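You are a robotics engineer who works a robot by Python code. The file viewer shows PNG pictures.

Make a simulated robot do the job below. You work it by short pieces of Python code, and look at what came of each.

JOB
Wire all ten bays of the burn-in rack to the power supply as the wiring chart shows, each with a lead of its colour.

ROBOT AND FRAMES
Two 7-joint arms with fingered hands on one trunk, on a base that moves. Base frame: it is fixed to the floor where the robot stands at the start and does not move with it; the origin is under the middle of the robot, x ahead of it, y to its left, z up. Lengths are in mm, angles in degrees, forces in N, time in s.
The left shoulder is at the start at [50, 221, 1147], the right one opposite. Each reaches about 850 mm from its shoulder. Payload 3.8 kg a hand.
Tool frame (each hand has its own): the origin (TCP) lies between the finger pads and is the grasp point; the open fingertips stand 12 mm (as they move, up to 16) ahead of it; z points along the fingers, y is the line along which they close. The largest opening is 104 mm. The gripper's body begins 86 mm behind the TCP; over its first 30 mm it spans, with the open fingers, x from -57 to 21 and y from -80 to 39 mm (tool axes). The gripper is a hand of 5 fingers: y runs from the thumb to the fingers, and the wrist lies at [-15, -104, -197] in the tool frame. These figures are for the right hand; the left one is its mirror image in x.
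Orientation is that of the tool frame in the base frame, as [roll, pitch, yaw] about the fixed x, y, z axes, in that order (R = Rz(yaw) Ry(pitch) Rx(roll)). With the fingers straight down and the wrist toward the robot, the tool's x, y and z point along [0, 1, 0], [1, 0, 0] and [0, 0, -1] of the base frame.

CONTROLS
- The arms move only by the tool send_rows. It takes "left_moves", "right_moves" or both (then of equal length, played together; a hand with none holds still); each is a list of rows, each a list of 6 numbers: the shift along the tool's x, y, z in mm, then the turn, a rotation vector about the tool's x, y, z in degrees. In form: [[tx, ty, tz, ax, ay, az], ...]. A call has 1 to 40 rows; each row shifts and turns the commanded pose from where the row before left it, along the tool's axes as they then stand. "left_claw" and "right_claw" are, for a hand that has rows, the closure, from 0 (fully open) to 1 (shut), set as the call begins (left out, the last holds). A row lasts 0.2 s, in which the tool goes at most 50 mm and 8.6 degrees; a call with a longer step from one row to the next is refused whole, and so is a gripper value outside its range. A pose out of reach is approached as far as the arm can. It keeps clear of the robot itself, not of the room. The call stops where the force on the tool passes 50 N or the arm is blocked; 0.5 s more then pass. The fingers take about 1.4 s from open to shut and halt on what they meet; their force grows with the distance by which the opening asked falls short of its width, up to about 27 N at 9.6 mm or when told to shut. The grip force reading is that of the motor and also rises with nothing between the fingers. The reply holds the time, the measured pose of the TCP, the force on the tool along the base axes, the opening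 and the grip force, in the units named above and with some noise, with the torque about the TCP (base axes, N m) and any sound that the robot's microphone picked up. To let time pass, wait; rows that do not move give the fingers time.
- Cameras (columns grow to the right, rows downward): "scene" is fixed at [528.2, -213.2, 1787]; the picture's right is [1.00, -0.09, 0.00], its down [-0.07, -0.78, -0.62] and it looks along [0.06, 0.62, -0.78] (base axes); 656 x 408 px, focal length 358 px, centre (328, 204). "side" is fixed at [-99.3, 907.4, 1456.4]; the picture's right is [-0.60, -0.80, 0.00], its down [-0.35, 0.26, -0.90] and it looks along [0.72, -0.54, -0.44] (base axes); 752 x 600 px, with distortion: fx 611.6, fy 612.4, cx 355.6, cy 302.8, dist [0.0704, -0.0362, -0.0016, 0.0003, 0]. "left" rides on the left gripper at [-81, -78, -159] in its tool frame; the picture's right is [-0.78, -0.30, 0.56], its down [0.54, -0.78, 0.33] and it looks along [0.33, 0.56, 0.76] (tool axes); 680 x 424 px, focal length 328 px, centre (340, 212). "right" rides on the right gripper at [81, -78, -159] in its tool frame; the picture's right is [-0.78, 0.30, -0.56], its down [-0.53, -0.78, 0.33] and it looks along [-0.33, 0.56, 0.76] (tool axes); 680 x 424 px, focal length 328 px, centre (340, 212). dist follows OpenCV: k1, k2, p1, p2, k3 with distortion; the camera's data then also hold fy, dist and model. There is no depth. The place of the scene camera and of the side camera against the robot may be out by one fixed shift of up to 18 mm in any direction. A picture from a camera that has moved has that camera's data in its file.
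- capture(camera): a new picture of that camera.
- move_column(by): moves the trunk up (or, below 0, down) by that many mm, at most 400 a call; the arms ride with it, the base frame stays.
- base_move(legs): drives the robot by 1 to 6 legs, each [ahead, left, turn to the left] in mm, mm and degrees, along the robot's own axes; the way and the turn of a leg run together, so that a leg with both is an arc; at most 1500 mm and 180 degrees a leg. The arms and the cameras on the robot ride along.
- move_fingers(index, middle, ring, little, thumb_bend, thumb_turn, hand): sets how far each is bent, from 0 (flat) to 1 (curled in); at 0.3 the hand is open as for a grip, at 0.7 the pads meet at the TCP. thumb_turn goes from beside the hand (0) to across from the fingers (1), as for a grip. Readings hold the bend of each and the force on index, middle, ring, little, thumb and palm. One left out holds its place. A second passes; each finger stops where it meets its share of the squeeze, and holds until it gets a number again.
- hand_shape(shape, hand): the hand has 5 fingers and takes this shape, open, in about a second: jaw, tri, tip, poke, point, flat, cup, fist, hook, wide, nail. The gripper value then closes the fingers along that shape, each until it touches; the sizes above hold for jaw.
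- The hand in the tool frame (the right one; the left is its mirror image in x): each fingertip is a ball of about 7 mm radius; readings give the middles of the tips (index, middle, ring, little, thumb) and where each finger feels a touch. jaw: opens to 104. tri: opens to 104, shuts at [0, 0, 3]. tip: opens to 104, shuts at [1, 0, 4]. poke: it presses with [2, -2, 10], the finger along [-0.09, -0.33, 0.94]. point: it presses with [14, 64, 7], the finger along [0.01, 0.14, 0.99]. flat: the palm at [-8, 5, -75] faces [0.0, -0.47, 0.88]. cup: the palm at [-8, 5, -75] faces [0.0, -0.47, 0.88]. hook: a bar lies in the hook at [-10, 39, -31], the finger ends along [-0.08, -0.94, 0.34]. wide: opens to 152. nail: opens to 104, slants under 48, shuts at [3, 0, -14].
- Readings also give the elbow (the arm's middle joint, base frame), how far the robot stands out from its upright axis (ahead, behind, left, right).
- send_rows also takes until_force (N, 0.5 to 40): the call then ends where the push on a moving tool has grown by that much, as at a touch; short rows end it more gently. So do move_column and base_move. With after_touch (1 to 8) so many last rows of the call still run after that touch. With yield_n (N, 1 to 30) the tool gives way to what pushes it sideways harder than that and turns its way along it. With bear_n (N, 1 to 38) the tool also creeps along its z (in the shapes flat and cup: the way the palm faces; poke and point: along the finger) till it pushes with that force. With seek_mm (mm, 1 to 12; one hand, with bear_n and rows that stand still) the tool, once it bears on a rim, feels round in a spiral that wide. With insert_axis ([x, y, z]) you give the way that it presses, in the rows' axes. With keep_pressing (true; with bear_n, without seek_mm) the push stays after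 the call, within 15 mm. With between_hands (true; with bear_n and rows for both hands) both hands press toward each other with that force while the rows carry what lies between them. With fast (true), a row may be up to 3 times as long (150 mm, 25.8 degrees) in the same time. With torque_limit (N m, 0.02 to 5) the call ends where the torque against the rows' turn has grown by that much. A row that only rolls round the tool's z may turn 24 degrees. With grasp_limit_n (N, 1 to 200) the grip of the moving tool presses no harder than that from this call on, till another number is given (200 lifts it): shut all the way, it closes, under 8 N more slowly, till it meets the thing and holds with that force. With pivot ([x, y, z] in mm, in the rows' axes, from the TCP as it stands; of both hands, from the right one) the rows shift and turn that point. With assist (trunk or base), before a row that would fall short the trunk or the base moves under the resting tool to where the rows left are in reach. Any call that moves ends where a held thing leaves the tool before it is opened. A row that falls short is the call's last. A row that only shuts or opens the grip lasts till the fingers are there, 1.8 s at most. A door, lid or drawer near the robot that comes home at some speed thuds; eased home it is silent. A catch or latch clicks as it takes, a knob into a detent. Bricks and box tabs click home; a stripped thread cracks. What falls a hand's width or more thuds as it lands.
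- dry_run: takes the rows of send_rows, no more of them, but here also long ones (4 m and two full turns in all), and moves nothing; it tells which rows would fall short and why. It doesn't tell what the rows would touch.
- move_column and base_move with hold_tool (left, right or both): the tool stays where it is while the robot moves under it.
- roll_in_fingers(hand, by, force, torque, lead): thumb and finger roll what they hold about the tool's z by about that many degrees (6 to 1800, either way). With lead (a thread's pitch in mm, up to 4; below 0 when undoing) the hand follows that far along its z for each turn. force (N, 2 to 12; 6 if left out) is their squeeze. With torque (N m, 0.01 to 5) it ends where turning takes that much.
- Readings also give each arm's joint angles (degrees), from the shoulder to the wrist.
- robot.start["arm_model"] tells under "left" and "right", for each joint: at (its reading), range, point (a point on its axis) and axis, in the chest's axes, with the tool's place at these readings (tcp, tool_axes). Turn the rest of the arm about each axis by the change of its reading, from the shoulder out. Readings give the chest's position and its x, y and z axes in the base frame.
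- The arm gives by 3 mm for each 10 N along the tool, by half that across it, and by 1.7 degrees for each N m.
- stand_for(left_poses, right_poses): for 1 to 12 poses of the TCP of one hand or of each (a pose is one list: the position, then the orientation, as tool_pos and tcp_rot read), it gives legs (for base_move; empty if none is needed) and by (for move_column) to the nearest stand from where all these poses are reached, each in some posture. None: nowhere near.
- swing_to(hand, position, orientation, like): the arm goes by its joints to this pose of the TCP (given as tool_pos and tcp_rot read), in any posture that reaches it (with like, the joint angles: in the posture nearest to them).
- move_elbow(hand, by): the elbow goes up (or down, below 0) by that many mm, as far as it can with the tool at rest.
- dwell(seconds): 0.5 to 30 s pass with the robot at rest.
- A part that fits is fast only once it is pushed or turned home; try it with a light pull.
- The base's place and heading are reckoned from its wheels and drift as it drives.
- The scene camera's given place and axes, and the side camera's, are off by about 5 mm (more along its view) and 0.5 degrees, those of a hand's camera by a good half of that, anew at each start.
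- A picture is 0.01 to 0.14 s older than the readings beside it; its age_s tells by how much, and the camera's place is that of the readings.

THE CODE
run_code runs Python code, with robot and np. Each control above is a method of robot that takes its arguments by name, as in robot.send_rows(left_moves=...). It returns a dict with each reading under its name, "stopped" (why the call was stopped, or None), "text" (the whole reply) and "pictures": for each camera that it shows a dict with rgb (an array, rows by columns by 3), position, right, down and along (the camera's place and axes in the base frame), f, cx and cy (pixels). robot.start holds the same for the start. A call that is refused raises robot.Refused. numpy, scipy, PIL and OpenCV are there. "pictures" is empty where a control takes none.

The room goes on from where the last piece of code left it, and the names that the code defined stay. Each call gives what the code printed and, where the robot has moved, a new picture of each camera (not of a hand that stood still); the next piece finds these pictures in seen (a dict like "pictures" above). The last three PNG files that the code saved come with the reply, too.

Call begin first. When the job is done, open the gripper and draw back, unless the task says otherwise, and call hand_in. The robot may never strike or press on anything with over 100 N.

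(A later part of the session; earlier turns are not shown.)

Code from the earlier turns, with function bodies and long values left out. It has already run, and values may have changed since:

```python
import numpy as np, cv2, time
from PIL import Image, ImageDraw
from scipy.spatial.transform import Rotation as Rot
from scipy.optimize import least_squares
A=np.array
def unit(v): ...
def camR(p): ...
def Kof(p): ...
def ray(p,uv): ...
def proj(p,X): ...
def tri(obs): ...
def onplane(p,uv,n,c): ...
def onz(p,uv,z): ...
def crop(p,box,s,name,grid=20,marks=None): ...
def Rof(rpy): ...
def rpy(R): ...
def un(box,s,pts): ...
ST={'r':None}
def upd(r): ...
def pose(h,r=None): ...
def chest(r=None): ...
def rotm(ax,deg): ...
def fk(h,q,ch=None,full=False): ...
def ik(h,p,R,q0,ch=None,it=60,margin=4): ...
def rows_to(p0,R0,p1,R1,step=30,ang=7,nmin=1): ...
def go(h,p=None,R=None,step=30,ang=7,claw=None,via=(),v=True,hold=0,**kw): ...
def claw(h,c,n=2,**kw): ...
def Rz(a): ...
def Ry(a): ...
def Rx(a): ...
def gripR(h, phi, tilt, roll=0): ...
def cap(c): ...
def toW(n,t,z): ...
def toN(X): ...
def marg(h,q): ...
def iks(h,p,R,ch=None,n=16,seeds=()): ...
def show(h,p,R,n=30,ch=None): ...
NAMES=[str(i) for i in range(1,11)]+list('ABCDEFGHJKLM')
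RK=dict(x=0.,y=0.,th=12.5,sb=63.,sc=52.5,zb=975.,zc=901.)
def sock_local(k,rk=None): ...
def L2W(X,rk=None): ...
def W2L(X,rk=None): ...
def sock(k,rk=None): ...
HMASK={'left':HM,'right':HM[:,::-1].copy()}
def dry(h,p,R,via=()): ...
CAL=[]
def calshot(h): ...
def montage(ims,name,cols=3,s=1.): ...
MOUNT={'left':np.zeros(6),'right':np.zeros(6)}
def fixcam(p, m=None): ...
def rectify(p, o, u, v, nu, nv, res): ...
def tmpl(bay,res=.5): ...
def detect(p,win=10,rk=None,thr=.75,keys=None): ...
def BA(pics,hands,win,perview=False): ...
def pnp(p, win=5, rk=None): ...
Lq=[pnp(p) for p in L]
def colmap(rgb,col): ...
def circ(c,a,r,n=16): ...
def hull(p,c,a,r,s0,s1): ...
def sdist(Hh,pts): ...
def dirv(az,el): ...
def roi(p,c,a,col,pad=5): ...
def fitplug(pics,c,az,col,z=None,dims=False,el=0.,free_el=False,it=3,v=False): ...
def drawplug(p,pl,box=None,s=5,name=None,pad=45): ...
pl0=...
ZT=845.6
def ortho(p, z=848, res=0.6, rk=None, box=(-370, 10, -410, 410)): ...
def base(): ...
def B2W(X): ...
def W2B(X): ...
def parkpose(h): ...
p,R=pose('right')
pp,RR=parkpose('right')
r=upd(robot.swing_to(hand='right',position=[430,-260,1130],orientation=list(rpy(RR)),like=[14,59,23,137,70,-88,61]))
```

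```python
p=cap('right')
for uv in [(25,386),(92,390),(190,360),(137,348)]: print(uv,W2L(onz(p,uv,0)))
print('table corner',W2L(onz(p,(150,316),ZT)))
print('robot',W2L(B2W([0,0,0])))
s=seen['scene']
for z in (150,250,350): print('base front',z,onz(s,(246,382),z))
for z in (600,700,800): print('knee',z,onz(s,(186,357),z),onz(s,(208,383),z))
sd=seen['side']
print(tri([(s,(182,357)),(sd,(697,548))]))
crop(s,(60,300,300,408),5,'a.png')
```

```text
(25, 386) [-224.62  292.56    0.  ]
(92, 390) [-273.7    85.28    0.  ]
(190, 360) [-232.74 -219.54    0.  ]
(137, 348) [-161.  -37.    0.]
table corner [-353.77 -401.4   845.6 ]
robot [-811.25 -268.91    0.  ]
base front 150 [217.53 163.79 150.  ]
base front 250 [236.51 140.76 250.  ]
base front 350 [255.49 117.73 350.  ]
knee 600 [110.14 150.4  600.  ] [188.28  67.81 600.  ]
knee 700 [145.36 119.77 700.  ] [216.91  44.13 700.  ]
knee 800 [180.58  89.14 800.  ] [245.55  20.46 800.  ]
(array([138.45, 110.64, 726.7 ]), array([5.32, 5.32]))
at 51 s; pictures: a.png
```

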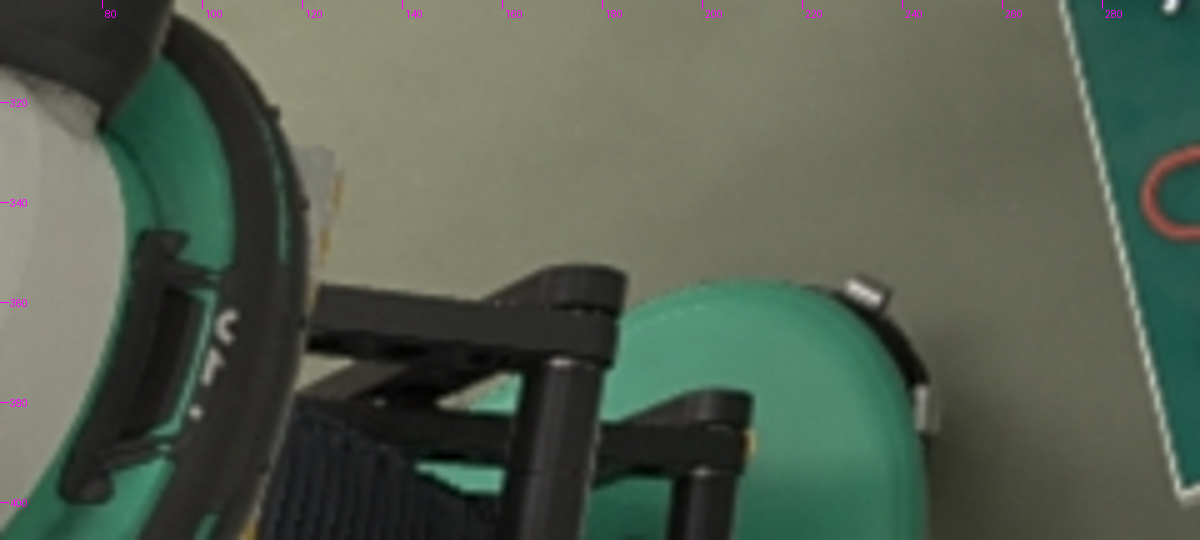

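```python
def baseL():
    b=base(); X=W2L([b[0],b[1],0]); return A([X[0],X[1],b[2]-RK['th']])
def drive(n,t,hd=0,**kw):
    X=W2B(L2W([n,t,0])); dh=RK['th']+hd-base()[2]; legs=[]
    if abs(dh)>1.5: 
        legs.append([0,0,float(dh)]); X=Rz(-dh)@X
    legs.append([float(X[0]),float(X[1]),0])
    r=upd(robot.base_move(legs=legs,**kw)); print('base',baseL(),r['stopped']); return r
def gL(h,phi,tilt,roll=0): return gripR(h,RK['th']+phi,tilt,roll)
drive(-730,100)
print(ST['r']['stands out'])
n0=len(CAL)
h='right'
for (n,t,z,phi,tilt,roll) in [(-290,-100,1120,80,10,0),(-240,-150,1020,90,35,0),(-170,-150,980,60,35,0),(-150,-180,960,30,35,0),(-150,-190,1000,0,35,0),(-180,-150,1020,0,65,0),(-180,-200,1020,0,45,25),(-160,-130,960,60,55,-15),(-160,0,960,100,35,0),(-200,-30,1000,125,25,0)]:
    p,R=L2W([n,t,z]),gL(h,phi,tilt,roll)
    d=dry(h,p,R)['text']
    if 'every row' not in d: print('skip',d[:200]); continue
    go(h,p,R); print(ST['r'][h+'_joint angles'],W2L(ST['r'][h+'_elbow']))
    calshot(h)
calshot('left')
montage(CAL[n0:],'a.png',3,0.8)
```

```text
base [-724.25  111.57   -0.34] None
[469.0, 339.0, 554.0, 585.0]
right at [ 469.9  279.  1118. ] err [ 2.5   2.56 -2.  ] 0.6 F [0.0, 0.2, 0.1] w 15.2 
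[0.6, 118.1, 32.6, 129.7, 96.5, -64.5, 70.1] [-632.82 -358.64 1299.8 ]
right at [ 527.   238.4 1021.7] err [-0.32 -0.5   1.7 ] 0.6 F [-0.4, 0.2, -0.6] w 15.2 
[-5.5, 87.9, 18.0, 118.0, 101.6, -46.9, 34.9] [-647.57 -402.76 1144.5 ]
right at [596.6 255.2 980.2] err [1.05 0.62 0.2 ] 0.2 F [0.1, -1.0, 0.4] w 15.2 
[-25.9, 112.8, 23.0, 119.2, 56.7, -33.6, 109.7] [-584.81 -373.88 1237.5 ]
right at [621.1 230.8 961. ] err [-0.66  0.98  1.  ] 0.4 F [0.5, 0.3, 0.3] w 15.2 
[-38.1, 122.0, 32.0, 119.0, 44.9, -58.5, 148.2] [-536.31 -349.01 1251.3 ]
right at [623.6 217.9 998.7] err [-0.4  -2.17 -1.3 ] 0.1 F [0.0, -0.4, 1.1] w 15.2 
[-43.0, 134.0, 43.6, 111.6, 62.5, -84.3, 165.2] [-492.85 -305.43 1269.7 ]
skip right hand would fall short: row 2 (row 2: joint 1, 7 at its end (1 is at the shoulder); short by 27.0 mm and 15.0 degrees; another posture of the arm reaches the last pose; with assist the robot look
right at [ 599.2  205.1 1020.8] err [2.2  1.49 0.8 ] 0.3 F [0.1, 0.3, -0.2] w 15.2 
[-35.8, 110.9, 44.6, 122.9, 61.6, -73.6, 170.0] [-575.79 -372.15 1224.7 ]
right at [601.3 276.3 959.9] err [ 0.49 -0.01 -0.1 ] 0.2 F [0.0, 0.3, 0.2] w 15.2 
[-52.0, 102.0, 35.7, 121.4, -18.2, -28.3, 166.2] [-595.31 -389.22 1168.5 ]
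right at [570.6 403.5 959.9] err [-1.11  0.49 -0.1 ] 0.3 F [0.4, -0.7, 0.2] w 15.2 
[-37.8, 144.1, 23.3, 102.5, 12.0, 11.2, 152.8] [-481.77 -271.04 1299.9 ]
right at [538.8 363.2 999.3] err [-0.64 -1.61 -0.7 ] 0.4 F [-0.1, 0.0, 0.2] w 15.2 
[-31.7, 141.4, 22.8, 98.9, -3.6, 33.7, 145.0] [-504.   -281.63 1314.6 ]
at 74 s; pictures: scene, right, left, side, a.png
```

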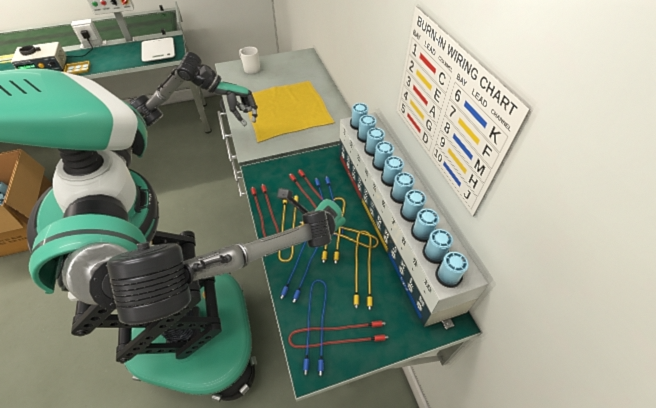

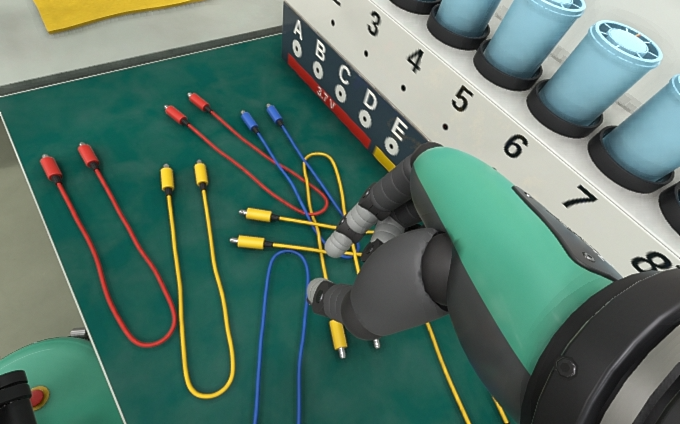

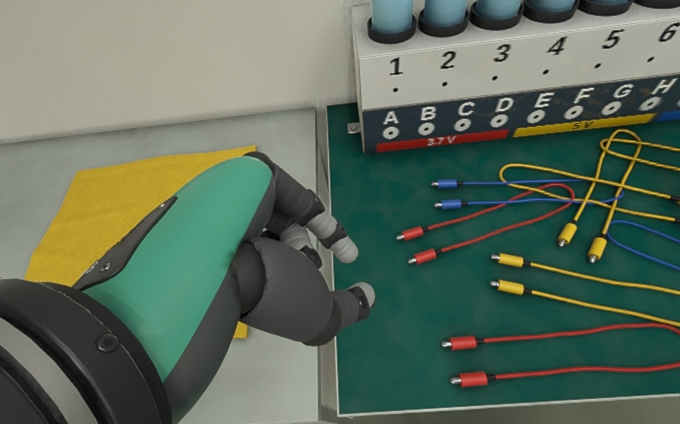

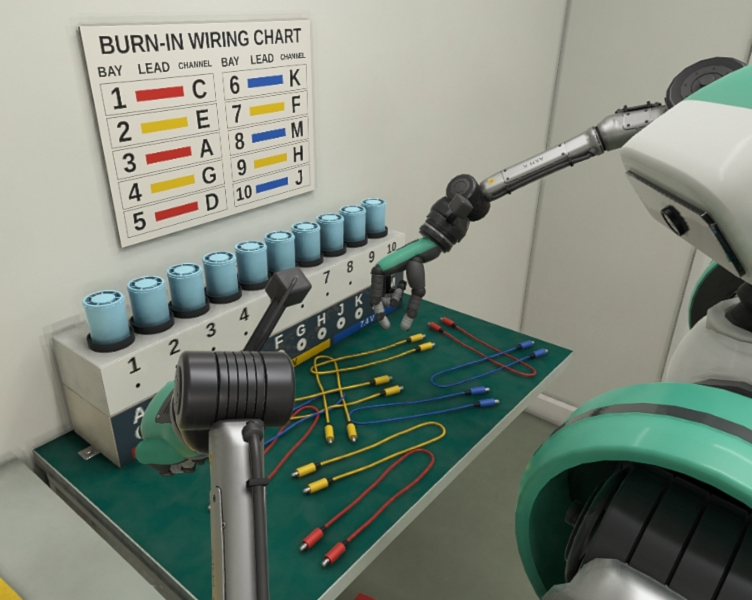

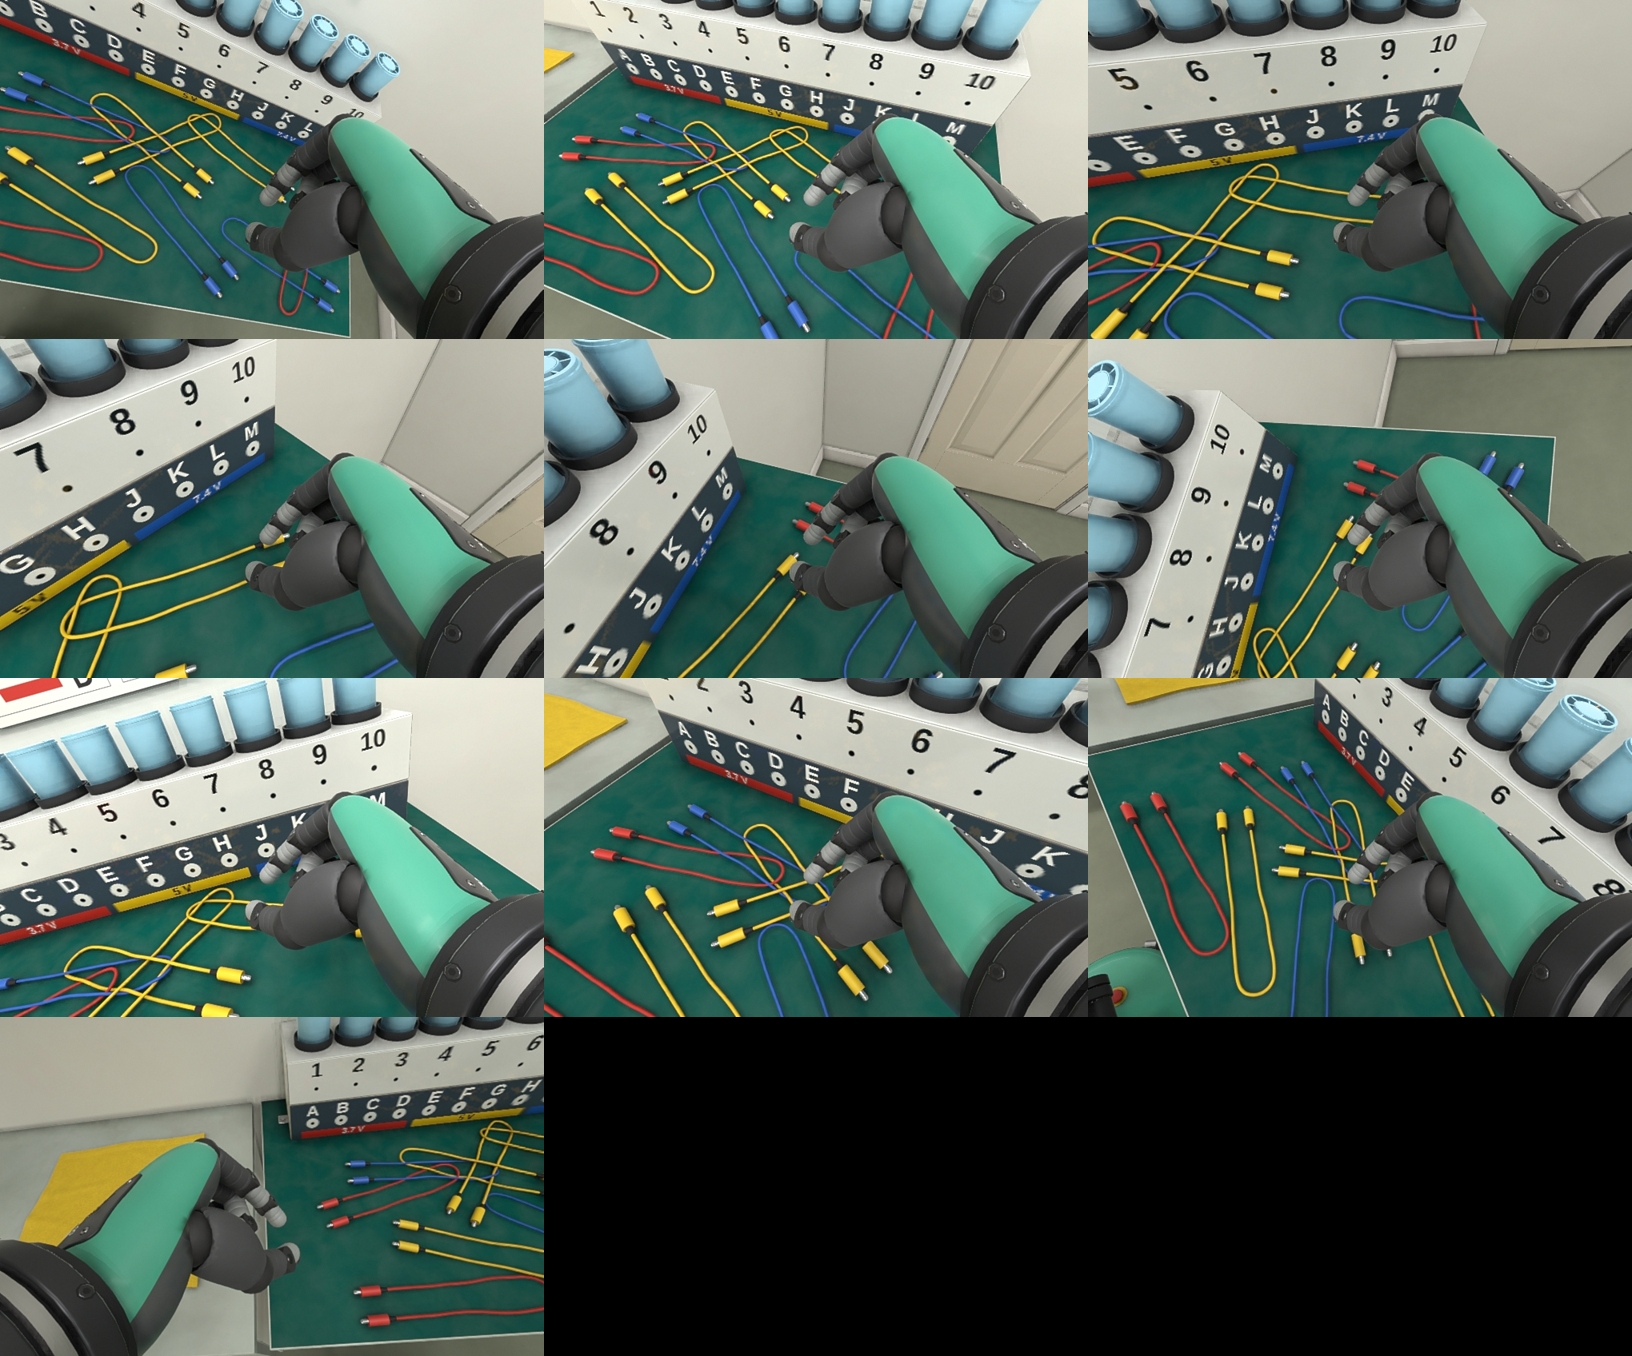

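```python
SES=[dict(RK),dict(RK)]
for i,p in enumerate(CAL): p['ses']=0 if i<n0 else 1
def BA2(pics,win,perview):
    obs=[detect(fixcam(p),win,SES[p['ses']]) for p in pics]; hands=['left','right']; sh=['sb','sc','zb','zc']
    def unpack(x):
        rks=[dict(zip(['x','y','th']+sh,np.r_[x[4+3*i:7+3*i],x[:4]]),dn=0.,dt=0.) for i in range(2)]
        return rks,{h:x[10+6*i:16+6*i] for i,h in enumerate(hands)},x[22:].reshape(-1,6)
    def f(x,split=False):
        rks,m,pv=unpack(x); r=[]
        for i,(p,o) in enumerate(zip(pics,obs)):
            if not o: r.append(np.zeros(0)); continue
            q=fixcam(p,m[p['cam']]+(pv[i] if perview else 0)); rk=rks[p['ses']]
            r.append((proj(q,L2W([sock_local(k,rk) for k in o],rk))-A(list(o.values()))).ravel())
        if split: return r
        r=[v/.15 for v in r]+[m[h]/A([5,5,5,.6,.6,.6]) for h in hands]
        if perview: r.append((pv/A([.5,.5,.5,.1,.1,.1])).ravel())
        return np.concatenate(r)
    x0=np.r_[[SES[0][k] for k in sh],[SES[i][k] for i in range(2) for k in ['x','y','th']],MOUNT['left'],MOUNT['right'],np.zeros(6*len(pics) if perview else 0)]
    s=least_squares(f,x0,loss='soft_l1',f_scale=2,max_nfev=30)
    rks,m,pv=unpack(s.x); MOUNT.update(m)
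    for i in range(2): SES[i].update({k:float(v) for k,v in rks[i].items()}); print({k:round(v,2) for k,v in SES[i].items()})
    print(m); print([(len(r)//2,round(float(np.sqrt((r**2).mean())),2) if len(r) else 0) for r in f(s.x,True)])
    if perview: print(np.c_[[p['cam']=='left' for p in pics],pv])
    return pv
BA2(CAL,14,False);BA2(CAL,5,False);pv=BA2(CAL,4,True)
RK.update(SES[1])
```

```text
{'x': 727.44, 'y': 439.6, 'th': 13.14, 'sb': 64.88, 'sc': 53.88, 'zb': 962.42, 'zc': 887.01, 'dn': 0.0, 'dt': 0.0}
{'x': 729.46, 'y': 443.42, 'th': 13.2, 'sb': 64.88, 'sc': 53.88, 'zb': 962.42, 'zc': 887.01, 'dn': 0.0, 'dt': 0.0}
{'left': array([-3.14,  1.76, -2.79,  0.03, -0.17,  0.05]), 'right': array([ 3.17,  3.63,  1.11, -0.33, -0.22, -0.31])}
[(15, 0.74), (3, 0.52), (14, 0.28), (18, 0.3), (13, 0.75), (10, 0.72), (9, 2.17), (10, 0.65), (11, 0.94), (16, 0.56), (12, 0.47), (6, 0.31), (19, 0.1), (11, 0.48), (15, 0.6), (12, 0.95), (4, 0.86), (4, 0.28), (8, 0.9), (13, 0.44), (13, 0.25), (7, 0.45), (14, 0.28)]
{'x': 727.41, 'y': 439.63, 'th': 13.13, 'sb': 64.87, 'sc': 53.87, 'zb': 962.46, 'zc': 887.14, 'dn': 0.0, 'dt': 0.0}
{'x': 729.21, 'y': 443.67, 'th': 13.27, 'sb': 64.87, 'sc': 53.87, 'zb': 962.46, 'zc': 887.14, 'dn': 0.0, 'dt': 0.0}
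{'left': array([-3.11,  1.68, -2.78,  0.02, -0.18,  0.05]), 'right': array([ 3.23,  3.87,  1.03, -0.29, -0.26, -0.39])}
[(15, 0.74), (11, 0.2), (14, 0.26), (18, 0.29), (13, 0.78), (10, 0.69), (9, 2.15), (10, 0.68), (11, 0.99), (16, 0.55), (12, 0.48), (6, 0.31), (19, 0.11), (14, 0.42), (19, 0.67), (13, 0.97), (10, 0.74), (7, 0.22), (9, 0.92), (14, 0.51), (14, 0.24), (8, 0.43), (14, 0.28)]
{'x': 727.59, 'y': 439.25, 'th': 13.03, 'sb': 64.88, 'sc': 53.88, 'zb': 962.68, 'zc': 887.1, 'dn': 0.0, 'dt': 0.0}
{'x': 728.66, 'y': 444.0, 'th': 13.26, 'sb': 64.88, 'sc': 53.88, 'zb': 962.68, 'zc': 887.1, 'dn': 0.0, 'dt': 0.0}
{'left': array([-3.06,  0.26, -3.34, -0.15, -0.13,  0.12]), 'right': array([ 2.42,  3.79,  0.57, -0.33, -0.17, -0.45])}
[(15, 0.04), (11, 0.05), (14, 0.04), (18, 0.04), (13, 0.05), (10, 0.05), (9, 0.07), (10, 0.03), (11, 0.05), (16, 0.06), (12, 0.04), (6, 0.05), (19, 0.04), (14, 0.04), (19, 0.04), (13, 0.06), (10, 0.03), (7, 0.05), (9, 0.04), (14, 0.04), (14, 0.04), (8, 0.03), (14, 0.07)]
[[ 1.    0.07 -0.2  -0.4   0.1   0.1  -0.06]
 [ 0.   -0.04 -0.06  0.08 -0.01 -0.02  0.04]
 [ 1.   -0.18 -0.21  0.38  0.   -0.04  0.01]
 [ 1.   -0.09 -0.16 -0.64 -0.   -0.07  0.05]
 [ 1.    0.27  0.17 -0.37 -0.02  0.07 -0.  ]
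 [ 1.   -0.43  0.38  0.32 -0.02 -0.04  0.01]
 [ 1.   -0.64 -1.51  0.24  0.09 -0.09  0.08]
 [ 1.    0.24 -0.09 -0.47  0.01  0.08 -0.01]
 [ 1.    0.72  0.53  0.04 -0.02  0.06  0.09]
 [ 1.    0.73  0.66  1.24 -0.05 -0.04 -0.03]
 [ 1.   -0.22  0.12 -0.9  -0.03 -0.01  0.02]
 [ 1.   -0.1   0.24 -0.   -0.02  0.03 -0.07]
 [ 1.   -0.01 -0.22 -0.03  0.01 -0.   -0.04]
 [ 0.   -0.32 -0.24 -0.16  0.08 -0.02 -0.04]
 [ 0.    0.54  0.23  0.34 -0.01 -0.01  0.03]
 [ 0.   -0.67 -0.11 -0.86  0.01 -0.05  0.03]
 [ 0.   -0.14  0.23  0.97 -0.02  0.1  -0.07]
 [ 0.   -0.18  0.18  0.09 -0.03  0.08 -0.01]
 [ 0.    0.47 -0.04  0.36 -0.    0.15 -0.05]
 [ 0.    0.61 -0.54 -0.67  0.02 -0.1  -0.03]
 [ 0.   -0.07  0.17 -0.34 -0.02 -0.08  0.04]
 [ 0.   -0.12  0.17  0.17 -0.03 -0.02  0.04]
 [ 1.   -0.24 -0.19  0.83 -0.03 -0.05 -0.05]]
at 74 s; pictures: none, as the robot has not moved
```

```python
ZP=RK['zc']-34.1; ZT=ZP-6; print(ZP,ZT)
CQ=[pnp(p,4,SES[p['ses']]) for p in CAL]
res=.5; NU,NV=1400,360; ZM=930.
acc=np.zeros((NV,NU));ws=np.zeros((NV,NU))
for q in CQ:
    rk=SES[q['ses']];R=Rz(rk['th']);o=L2W([0,0,ZM],rk);u=-R[:,1];v=A([0,0,-1.])
    a=(np.arange(NU)-(NU-1)/2)*res;b=(np.arange(NV)-(NV-1)/2)*res
    uv=proj(q,(o+a[None,:,None]*u+b[:,None,None]*v).reshape(-1,3)).reshape(NV,NU,2).astype(np.float32)
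    g=cv2.remap(q['rgb'].astype(np.float32).mean(2),uv[...,0],uv[...,1],cv2.INTER_CUBIC)
    ok=cv2.remap(1-HMASK[q['cam']].astype(np.float32),uv[...,0],uv[...,1],cv2.INTER_LINEAR)>.99
    du=np.gradient(uv,axis=1);dv=np.gradient(uv,axis=0)
    J=np.stack([du,dv],-1); sm=np.linalg.svd(J,compute_uv=False)[...,1]
    w=cv2.GaussianBlur(cv2.erode(ok.astype(np.float32),np.ones((31,31))),(0,0),6)*ok*np.minimum(sm,.7)**6
    acc+=w*g;ws+=w
TEX=(acc/np.maximum(ws,1e-12)).astype(np.float32)
Image.fromarray(np.clip(TEX,0,255).astype(np.uint8)).save('a.png')
```

```text
852.9961853835822 846.9961853835822
at 74 s; pictures: a.png
```

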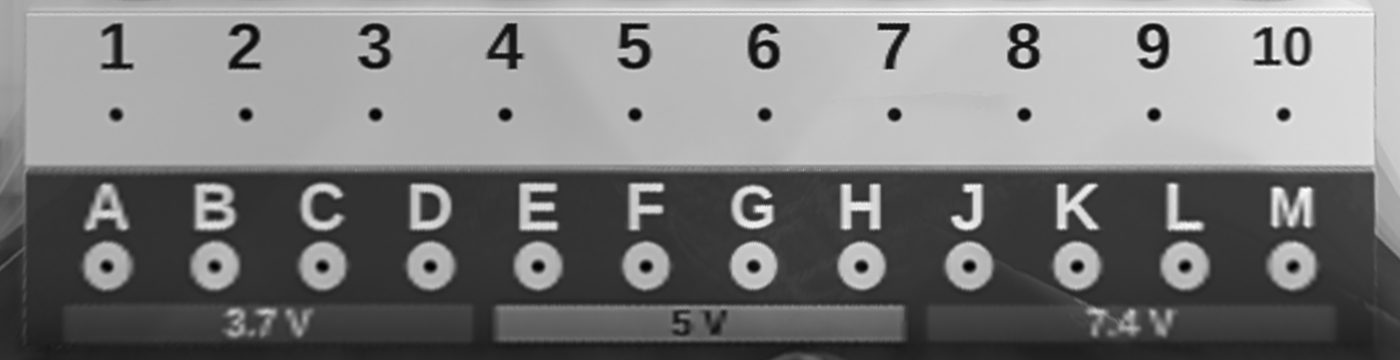

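```python
lib8=r'''
def texpatch(t,z,hw,hh):
    return cv2.getRectSubPix(TEX,(int(4*hw)+1,int(4*hh)+1),((NU-1)/2-t/.5,(NV-1)/2-(z-ZM)/.5))
LM={}
for k in NAMES:
    s=sock_local(k)
    if k.isdigit():
        LM['d'+k]=(A([0,s[1],996.]),texpatch(s[1],996,19 if k=='10' else 14,14)); LM[k]=(s,texpatch(s[1],s[2],9,9))
    else:
        LM['d'+k]=(A([0,s[1],916.5]),texpatch(s[1],916.5,15,14)); LM[k]=(s,texpatch(s[1],s[2],15,13))
FILLED=set()
def detect(p,win=5,rk=None,thr=.85):
    rk=rk or RK; out={}; R=Rz(rk['th']); u=-R[:,1]; v=A([0,0,-1.]); H,W=p['rgb'].shape[:2]; al=camR(p)[:,2]
    for k,(Sl,T) in LM.items():
        if k in FILLED: continue
        S=L2W(Sl,rk); d=S-p['position']
        if d@al<50 or unit(d)@R[:,0]<.16: continue
        uv=proj(p,[S+a*u+b*v for a in(-14,14) for b in(-14,14)])
        if uv.min()<2 or uv[:,0].max()>W-3 or uv[:,1].max()>H-3: continue
        if p.get('cam') in HMASK and HMASK[p['cam']][uv[:,1].astype(int),uv[:,0].astype(int)].any(): continue
        g=rectify(p,S,u,v,T.shape[1]+int(4*win),T.shape[0]+int(4*win),.5).astype(np.float32).mean(2)
        c=cv2.matchTemplate(g,T,cv2.TM_CCOEFF_NORMED); j,i=np.unravel_index(c.argmax(),c.shape)
        if c.max()<thr or min(i,j)==0 or max(i,j)==c.shape[0]-1: continue
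        di=.5*(c[j,i-1]-c[j,i+1])/(c[j,i-1]-2*c[j,i]+c[j,i+1]); dj=.5*(c[j-1,i]-c[j+1,i])/(c[j-1,i]-2*c[j,i]+c[j+1,i])
        m=(c.shape[0]-1)/2
        out[k]=proj(p,S+u*(i+di-m)*.5+v*(j+dj-m)*.5)
    return out
def pnp(p,win=6,rk=None):
    rk=rk or RK; m0=MOUNT[p['cam']]; x=np.zeros(6); q=fixcam(p); q['n']=0; q['rk']=dict(rk)
    for w in (win,2):
        o=detect(q,w,rk)
        if len(o)<4: return q
        S=L2W([LM[k][0] for k in o],rk);U=A(list(o.values()))
        s=least_squares(lambda x:np.r_[((proj(fixcam(p,m0+x),S)-U)/.15).ravel(),x/A([2,2,2,.2,.2,.2])],x,loss='soft_l1',f_scale=1.5); x=s.x
        q=fixcam(p,m0+x); q['n']=len(o); q['dx']=x; q['rms']=float(np.median(np.abs(s.fun[:-6]))*.15); q['rk']=dict(rk)
    return q
def rep(q,X):
    # a point of the rack-true frame, as the arm's readings have it at that picture
    f=fixcam(q['raw']); return f['position']+camR(f)@(camR(q).T@(A(X,float)-q['position']))
def reloc(pics,win=14,v=True):
    for w in (win,3):
        qs=[fixcam(p) for p in pics]; obs=[detect(q,w) for q in qs]
        if sum(map(len,obs))<5: print('reloc: too few'); return False
        def f(x):
            rk=dict(RK,x=x[0],y=x[1],th=x[2]); r=[(x[3:].reshape(-1,6)/A([.6,.6,.6,.1,.1,.1])).ravel()]
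            for i,(p,o) in enumerate(zip(pics,obs)):
                if o: r.append(((proj(fixcam(p,MOUNT[p['cam']]+x[3+6*i:9+6*i]),L2W([LM[k][0] for k in o],rk))-A(list(o.values())))/.15).ravel())
            return np.concatenate(r)
        x0=np.r_[RK['x'],RK['y'],RK['th'],np.zeros(6*len(pics))]
        s=least_squares(f,x0,loss='soft_l1',f_scale=1.5)
        if v and w==win: print('reloc',[len(o) for o in obs],'moved',s.x[:3]-x0[:3],'res',round(float(np.median(np.abs(s.fun)))*.15,2))
        RK.update(x=float(s.x[0]),y=float(s.x[1]),th=float(s.x[2]))
    return True
def look(h,dw=.5):
    if dw: upd(robot.dwell(seconds=dw))
    return cap(h)
QP=[19,52,22,134,66,-94,55]
def park(h,z=1080):
    p,R=parkpose(h); p[2]=z
    r=upd(robot.swing_to(hand=h,position=[float(v) for v in p],orientation=[float(v) for v in rpy(R)],like=QP))
    print('park',h,r['stopped'],r[h+'_joint angles']); return r
'''
exec(lib8)
for i in (2,5,6,14,17,22):
    q=pnp(CAL[i],6,SES[CAL[i]['ses']]); print(q['n'],q['dx'],q['rms'])
go('right',L2W([-280,-100,1100]),gL('right',90,30))
park('right')
drive(-730,-450)
print(ST['r']['stands out'])
p=look('left'); reloc([p])
```

```text
26 [-0.41 -0.35  0.36 -0.01 -0.01  0.01] 0.02161958277321219
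19 [-0.53  0.62  0.31  0.01 -0.02 -0.  ] 0.025987660570912396
17 [-0.79 -1.83  0.24  0.05 -0.07  0.12] 0.022911356201802846
37 [0.41 0.7  0.47 0.06 0.01 0.01] 0.038551707319044226
14 [-0.15  0.32  0.07 -0.02  0.08  0.02] 0.026838289985590794
26 [-0.18 -0.13  1.13 -0.   -0.04 -0.04] 0.02945615984870642
right at [ 480.7  281.3 1098.5] err [ 1.63 -1.13 -1.5 ] 0.7 F [-0.5, 0.2, -0.4] w 15.2 
park right None [-10.6, 76.4, 42.8, 135.5, 81.7, -72.5, 64.4]
base [-724.77 -462.34    0.34] None
[466.0, 340.0, 556.0, 581.0]
reloc [40] moved [-5.72 -1.39  0.74] res 0.03
at 82 s; pictures: scene, right, left, side
```

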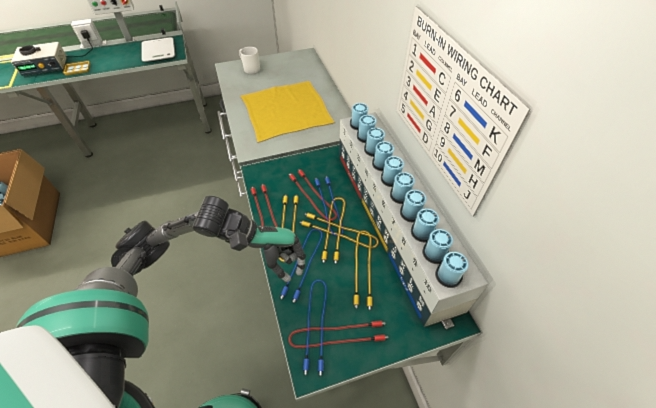

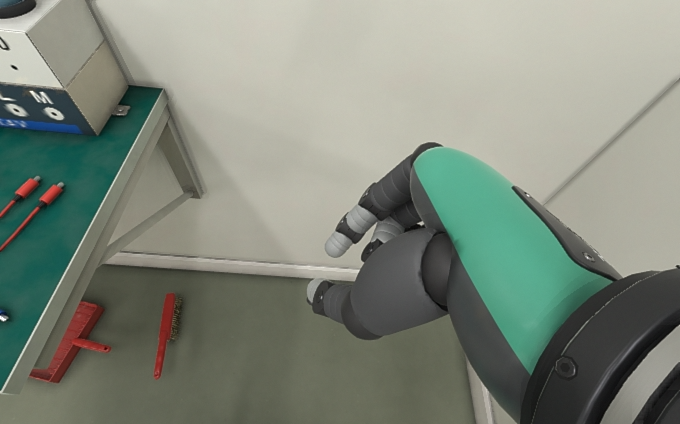

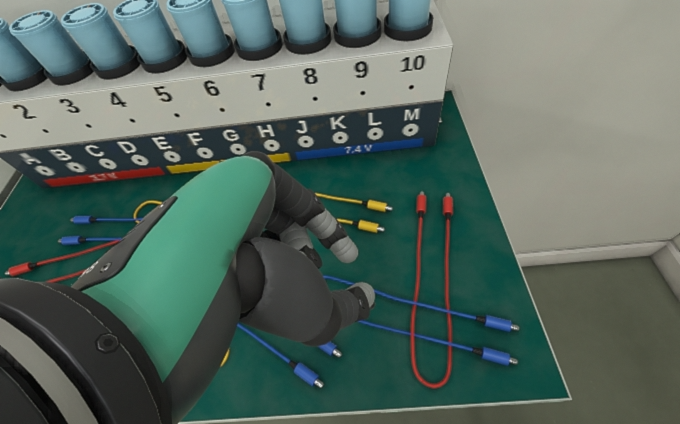

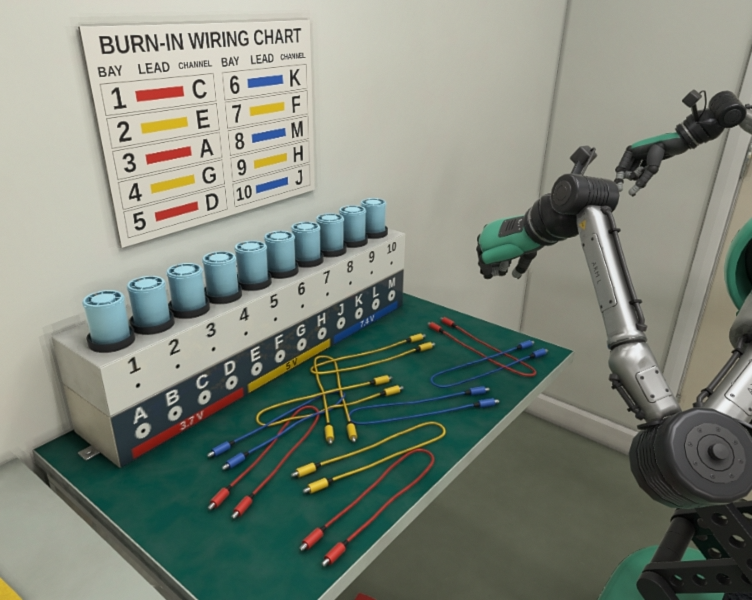

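```python
TILT=35
def hover(h,n,t,az,back=42,up=38,tilt=None,c=.77,high=70):
    tilt=TILT if tilt is None else tilt
    d=dirv(az,0); P=A([n,t,ZP])-back*d+[0,0,up]; R=gL(h,az,tilt)
    p0,R0=pose(h); via=[(L2W(P+[0,0,high]),R)] if high else []
    tx=dry(h,L2W(P),R,via)['text']
    if 'every row' not in tx: print(tx); return None
    go(h,L2W(P),R,via=via,claw=c); print(ST['r'][h+'_joint angles'],'elbow',W2L(ST['r'][h+'_elbow']))
    return True
def measure(h,n,t,az,col,k=2,z=None):
    out=[];ps=[]
    for i in range(k):
        p=look(h); q=pnp(p); ps.append(q)
    pl=None
    for q in ps:
        f=fitplug([q],L2W([n,t,ZP]),az+RK['th'],col,z=ZP if z is None else z,it=4)
        if f is None: print('not seen'); return None,q
        f['cr']=rep(q,f['c']); out.append(f); print('n',q['n'],'plug',W2L(f['c']),'az',round(f['az']-RK['th'],1),'rep',f['cr']-f['c'],'rms',round(f['rms'],3))
    pl=dict(out[-1]); pl['cr']=np.mean([f['cr'] for f in out],0); pl['az']=np.mean([f['az'] for f in out])
    return pl,q
h='left'
hover(h,-294,-152,-125)
pl,q=measure(h,-294,-152,-125,'b')
drawplug(q,pl,name='a.png',pad=80)
```

```text
left at [488.7 262.6 890.4] err [-0.85 -0.56 -0.6 ] 0.1 F [-0.8, -0.4, 0.3] w 23.8 
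[20.9, 49.6, 5.7, 87.4, 95.7, -91.1, -20.8] elbow [-603.1   -6.2  975.2]
n 8 plug [-293.94 -152.51  853.  ] az -125.6 rep [-0.35 -0.15 -0.6 ] rms 0.058
n 8 plug [-293.93 -152.48  853.  ] az -125.6 rep [-0.37 -0.19 -0.65] rms 0.061
at 86 s; pictures: scene, left, side, a.png
```

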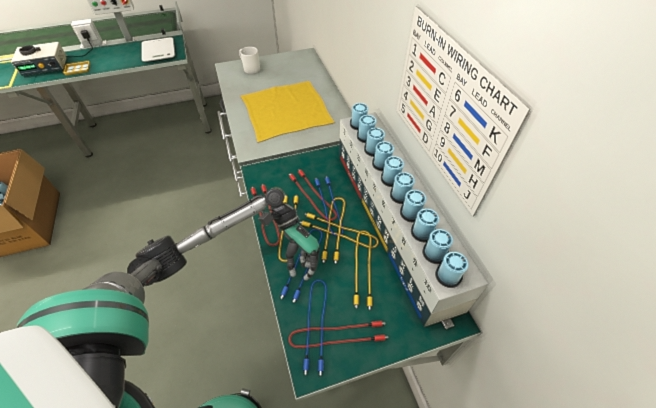

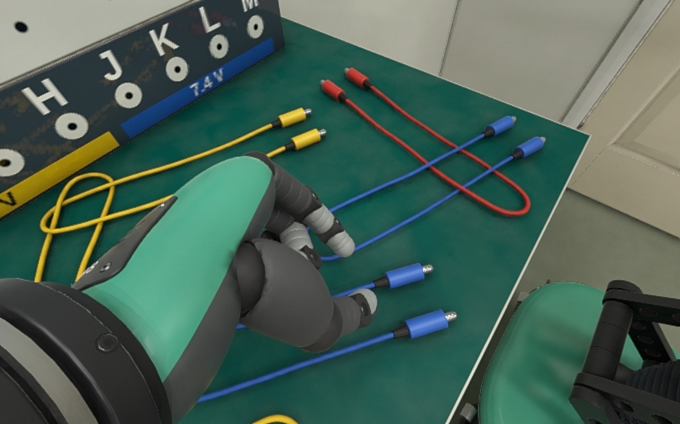

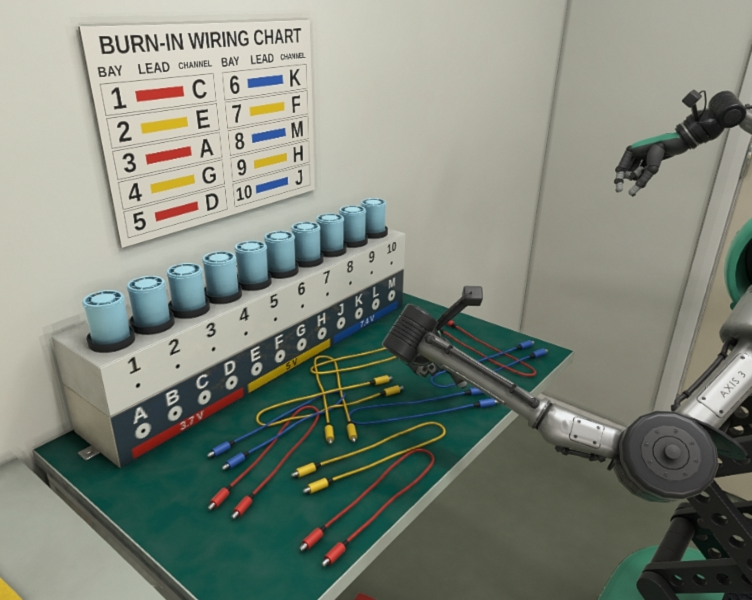

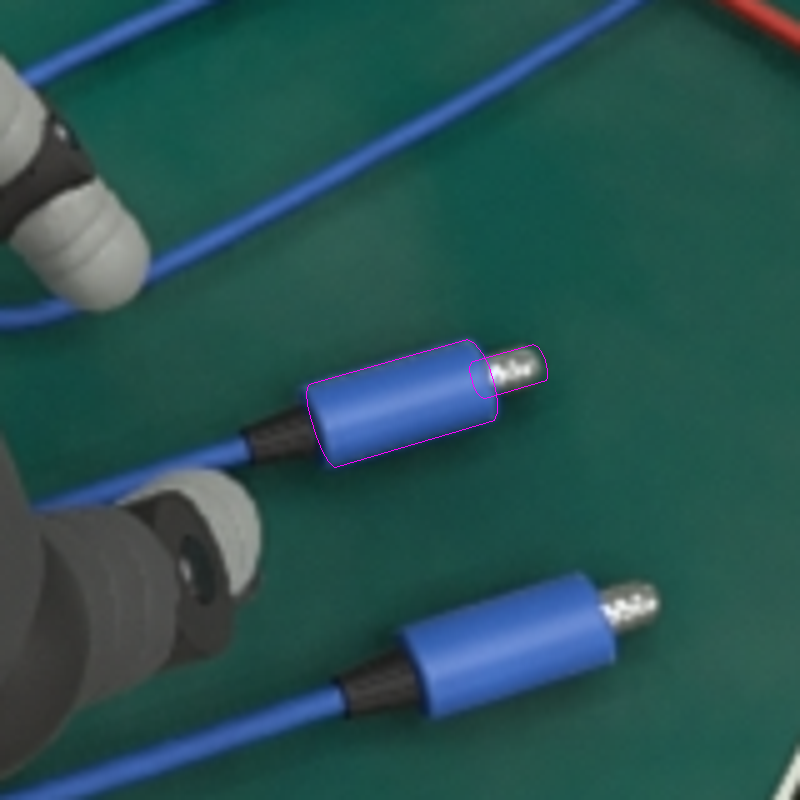

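```python
def fine(h,p,R,tol=.5,n=3,v=True,**kw):
    for i in range(n):
        r=go(h,p,R,v=False,hold=1,**kw); pp,RR=pose(h)
        if r['stopped'] or (np.linalg.norm(pp-p)<tol and np.degrees(Rot.from_matrix(RR.T@R).magnitude())<.4): break
    if v: print('fine',i,pp-p,'F',r[h+'_ft_force'])
    return r
def st(h,tag=''):
    r=ST['r']; print(tag,'L',W2L(r[h+'_tool_pos']),'F',A(r[h+'_ft_force'])@Rz(RK['th']),'w',r[h+'_width'],'g',r[h+'_grip_force'],'ff',r[h+'_finger forces'],'tips',r[h+'_fingertips'][0],r[h+'_fingertips'][4],r['stopped'] or '',r.get('sound',''))
MID=A([0,-.6,3.6])
R=gripR(h,pl['az'],TILT); a=dirv(pl['az'],0)
G=pl['cr']-a*1.0+[0,0,1]-R@MID
go(h,G+[0,0,30],R,step=15)
fine(h,G+[0,0,6],R,step=8); st(h)
p1=look(h); st(h)
r=go(h,G+[0,0,-5],R,step=1,until_force=1.5); st(h); print(r['text'])
p2=look(h); st(h); print(pose(h)[0]-G)
montage([drawplug(fixcam(p),dict(pl,c=pl['cr']),box=(270,200,430,360)) for p in (p1,p2)],'a.png',2)
```

```text
left at [475.4 228.  886.7] err [-0.61  2.06  0.38] 0.3 F [-0.2, 0.0, 0.1] w 23.8 
fine 2 [ 0.09  1.16 -0.52] F [0.6, 0.5, 0.3]
 L [-291.69 -149.33  861.8 ] F [0.7  0.34 0.3 ] w 23.8 g 0.1 ff [0.0, 0.0, 0.0, 0.0, 0.0, 0.0] tips [-0.4, 19.2, 3.5] [-0.6, -20.3, 2.3]  
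 L [-291.61 -149.45  861.9 ] F [-0.    0.41  0.  ] w 23.8 g 0.1 ff [0.0, 0.0, 0.0, 0.0, 0.0, 0.0] tips [-0.4, 19.2, 3.5] [-0.6, -20.3, 2.3]  
left at [476.9 226.8 857.1] err [0.89 0.86 5.78] 0.2 F [-0.1, 0.5, 0.3] w 25.6 STOP stopped in row 7 (left hand): the force on the tool changed by as much as was asked; the commanded pose now lies on the row's line, as far along as the tool got
 L [-290.98 -149.81  857.1 ] F [0.02 0.51 0.3 ] w 25.6 g 0.0 ff [0.0, 0.1, 0.0, 0.1, 0.5, 0.0] tips [-0.4, 19.2, 3.5] [-0.6, -20.3, 2.3] stopped in row 7 (left hand): the force on the tool changed by as much as was asked; the commanded pose now lies on the row's line, as far along as the tool got 
time_s: 91.8
left_tool_pos: [476.9, 226.8, 857.1]
left_tcp_rot: [-179.8, 34.9, 68.6]
left_ft_force: [-0.1, 0.5, 0.3]
left_wrist_torque: [0.03, -0.01, 0.01]
left_width: 25.6
left_grip_force: 0.0
left_shape: tip
left_bend: [0.6, 0.93, 0.95, 0.96, 0.61, 1.0]
left_finger forces: [0.0, 0.1, 0.0, 0.1, 0.5, 0.0]
left_fingertips: [[-0.4, 19.2, 3.5], [9.5, -2.9, -47.2], [25.0, -6.6, -55.8], [36.8, -8.2, -62.2], [-0.6, -20.3, 2.3]]
left_touch: [-, -, -, -, [6.3, -22.0, 11.1]]
left_joint angles: [12.7, 47.0, 7.0, 94.4, 93.6, -86.6, -20.3]
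left_elbow: [118.6, 276.2, 957.5]
right_tool_pos: [604.6, -327.2, 1080.0]
right_tcp_rot: [-179.9, -30.0, 88.1]
right_ft_force: [-0.2, -0.4, 0.4]
right_wrist_torque: [0.04, 0.01, -0.02]
right_width: 15.2
right_grip_force: 0.0
right_shape: tip
right_bend: [0.64, 0.93, 0.95, 0.96, 0.65, 1.0]
right_finger forces: [0.0, 0.1, 0.0, 0.0, 0.0, 0.1]
right_fingertips: [[-0.1, 13.8, 4.0], [-9.1, -2.9, -47.7], [-24.9, -7.3, -54.5], [-36.6, -8.6, -62.3], [0.2, -16.0, 1.9]]
right_joint angles: [-10.6, 76.4, 42.7, 135.4, 81.6, -72.5, 64.5]
right_elbow: [294.4, -651.2, 1097.1]
left joints allow a turn about the tool's z of: [70.0, -210.0]
trunk travel left (down, up): [-229.0, 228.0]
robot x, y, heading: [129.3, -172.1, 13.6]
stands out: [510.0, 340.0, 522.0, 582.0]
chest position: [136.1, -168.7, 1155.1]
chest axes: [[0.9635, 0.23, -0.1369], [-0.2322, 0.9727, 0.0], [0.1331, 0.0318, 0.9906]]
stopped in row 7 (left hand): the force on the tool changed by as much as was asked; the commanded pose now lies on the row's line, as far along as the tool got
 L [-291.01 -149.91  857.1 ] F [0.85 2.16 0.5 ] w 25.6 g 0.0 ff [0.0, 0.1, 0.0, 0.0, 0.6, 0.1] tips [-0.4, 19.2, 3.5] [-0.6, -20.3, 2.3]  
[0.89 0.76 0.78]
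at 92 s; pictures: scene, left, side, a.png
```

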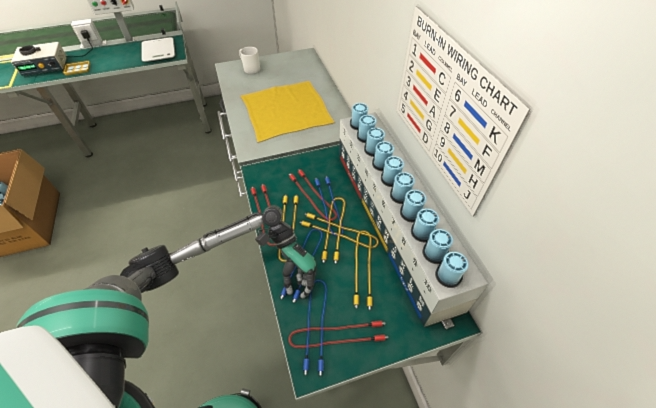

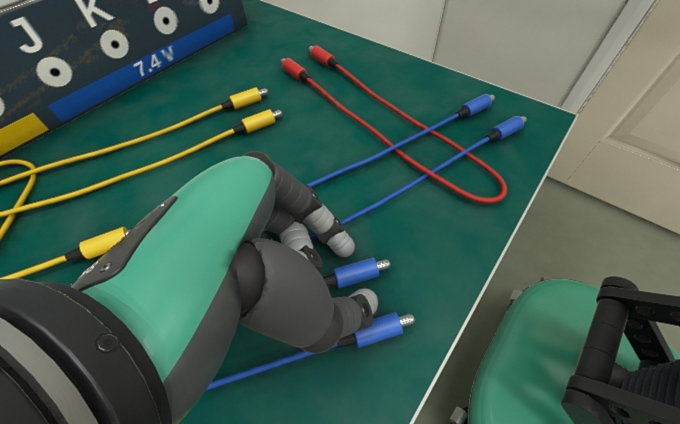

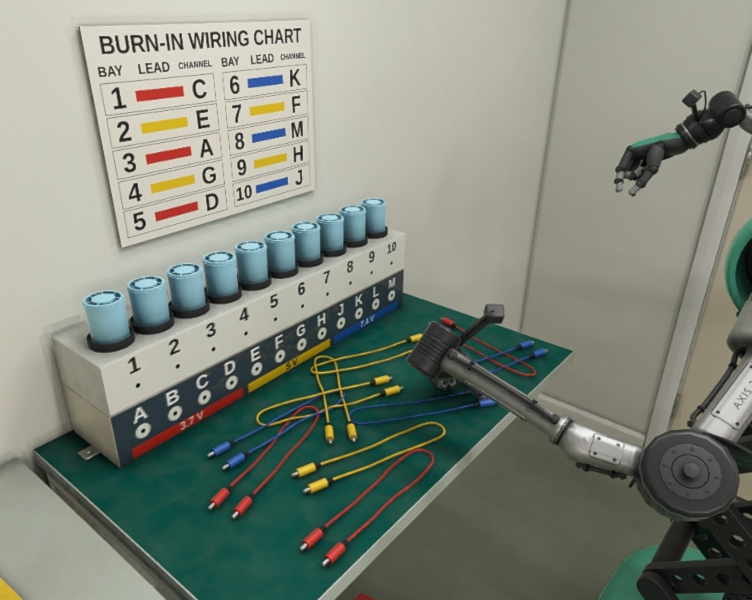

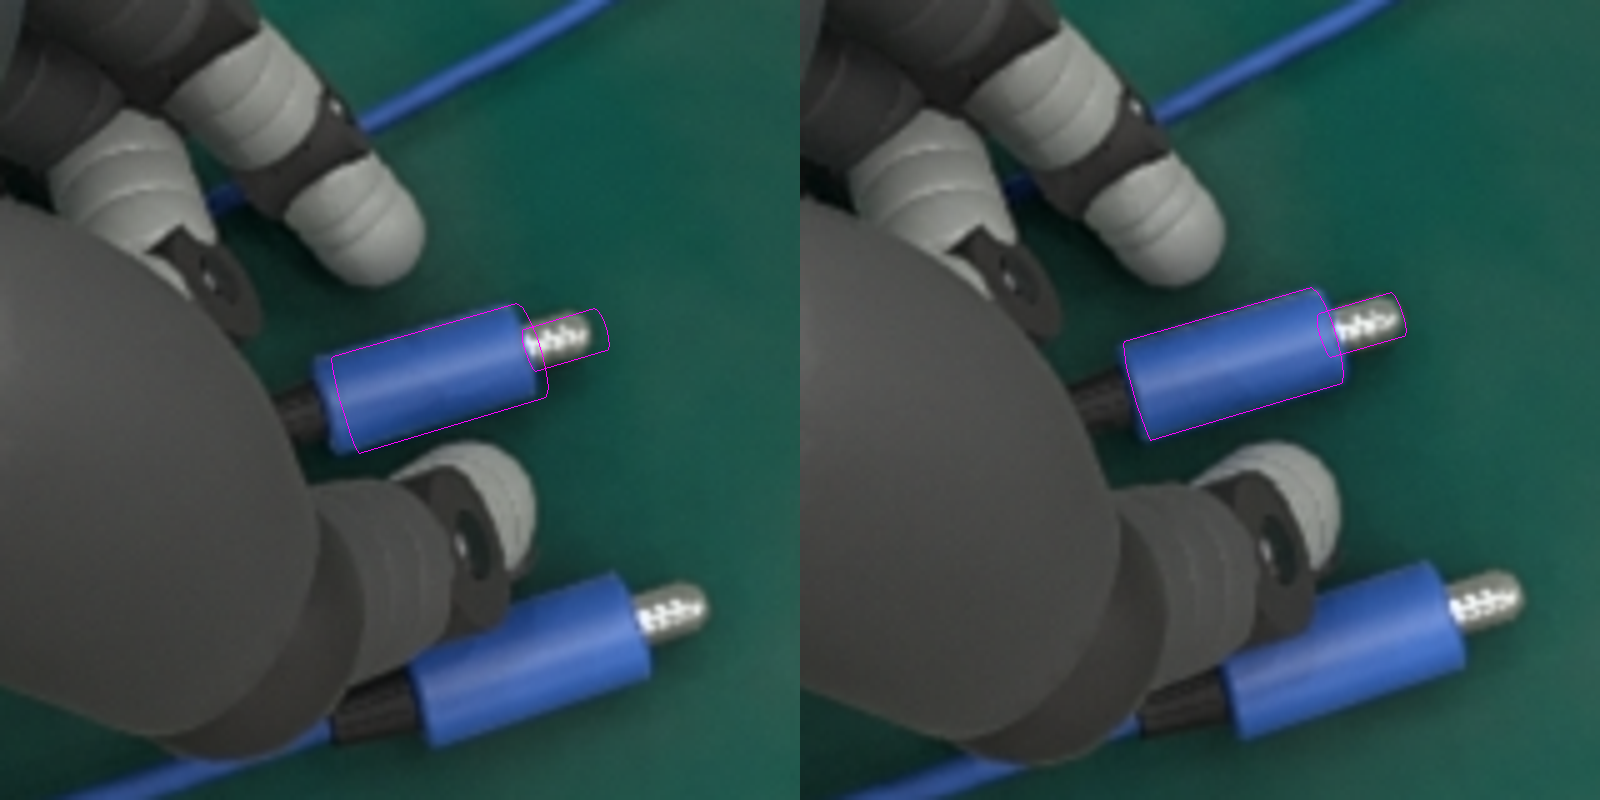

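```python
r=claw(h,1.0,n=2,grasp_limit_n=12); st(h); print(r['left_touch'])
p1=look(h); st(h)
p0,R0=pose(h)
go(h,p0+[0,0,25],R0,step=6); st(h); print(ST['r']['left_touch'])
p2=look(h); st(h)
montage([drawplug(fixcam(p1),dict(pl,c=pl['cr']),box=(270,200,430,360)),drawplug(fixcam(p2),dict(pl,c=pl['cr']+[0,0,25]),box=(270,200,430,360))],'a.png',2)
```

```text
L [-291.01 -149.91  857.1 ] F [-0.41  0.82  0.  ] w 8.8 g 5.5 ff [3.6, 0.0, 0.0, 0.0, 3.8, 0.0] tips [-1.1, 10.2, 2.8] [-0.4, -9.7, 3.1]  
[[0.6, 6.0, 4.9], None, None, None, [0.6, -5.0, 5.7]]
 L [-291.01 -149.91  857.4 ] F [-0.29 -0.34  1.3 ] w 8.8 g 5.0 ff [4.1, 0.0, 0.0, 0.1, 4.2, 0.0] tips [-1.1, 10.2, 2.8] [-0.8, -10.1, 3.1]  
left at [476.8 226.9 883.8] err [-0.1  0.2  1.4] 0.0 F [-0.4, -0.3, 0.4] w 8.8 
 L [-291.06 -149.69  883.8 ] F [-0.46 -0.19  0.4 ] w 8.8 g 5.4 ff [3.5, 0.0, 0.0, 0.0, 3.5, 0.0] tips [-1.1, 10.2, 2.8] [-0.4, -10.4, 3.0]  
[[0.8, 6.1, 5.0], None, None, None, [1.6, -4.9, 5.2]]
 L [-290.93 -149.62  883.8 ] F [-0.27 -0.24  0.2 ] w 8.7 g 5.1 ff [3.5, 0.0, 0.0, 0.1, 3.6, 0.0] tips [-1.1, 10.2, 2.8] [-0.4, -10.4, 3.0]
at 97 s; pictures: scene, left, side, a.png
```

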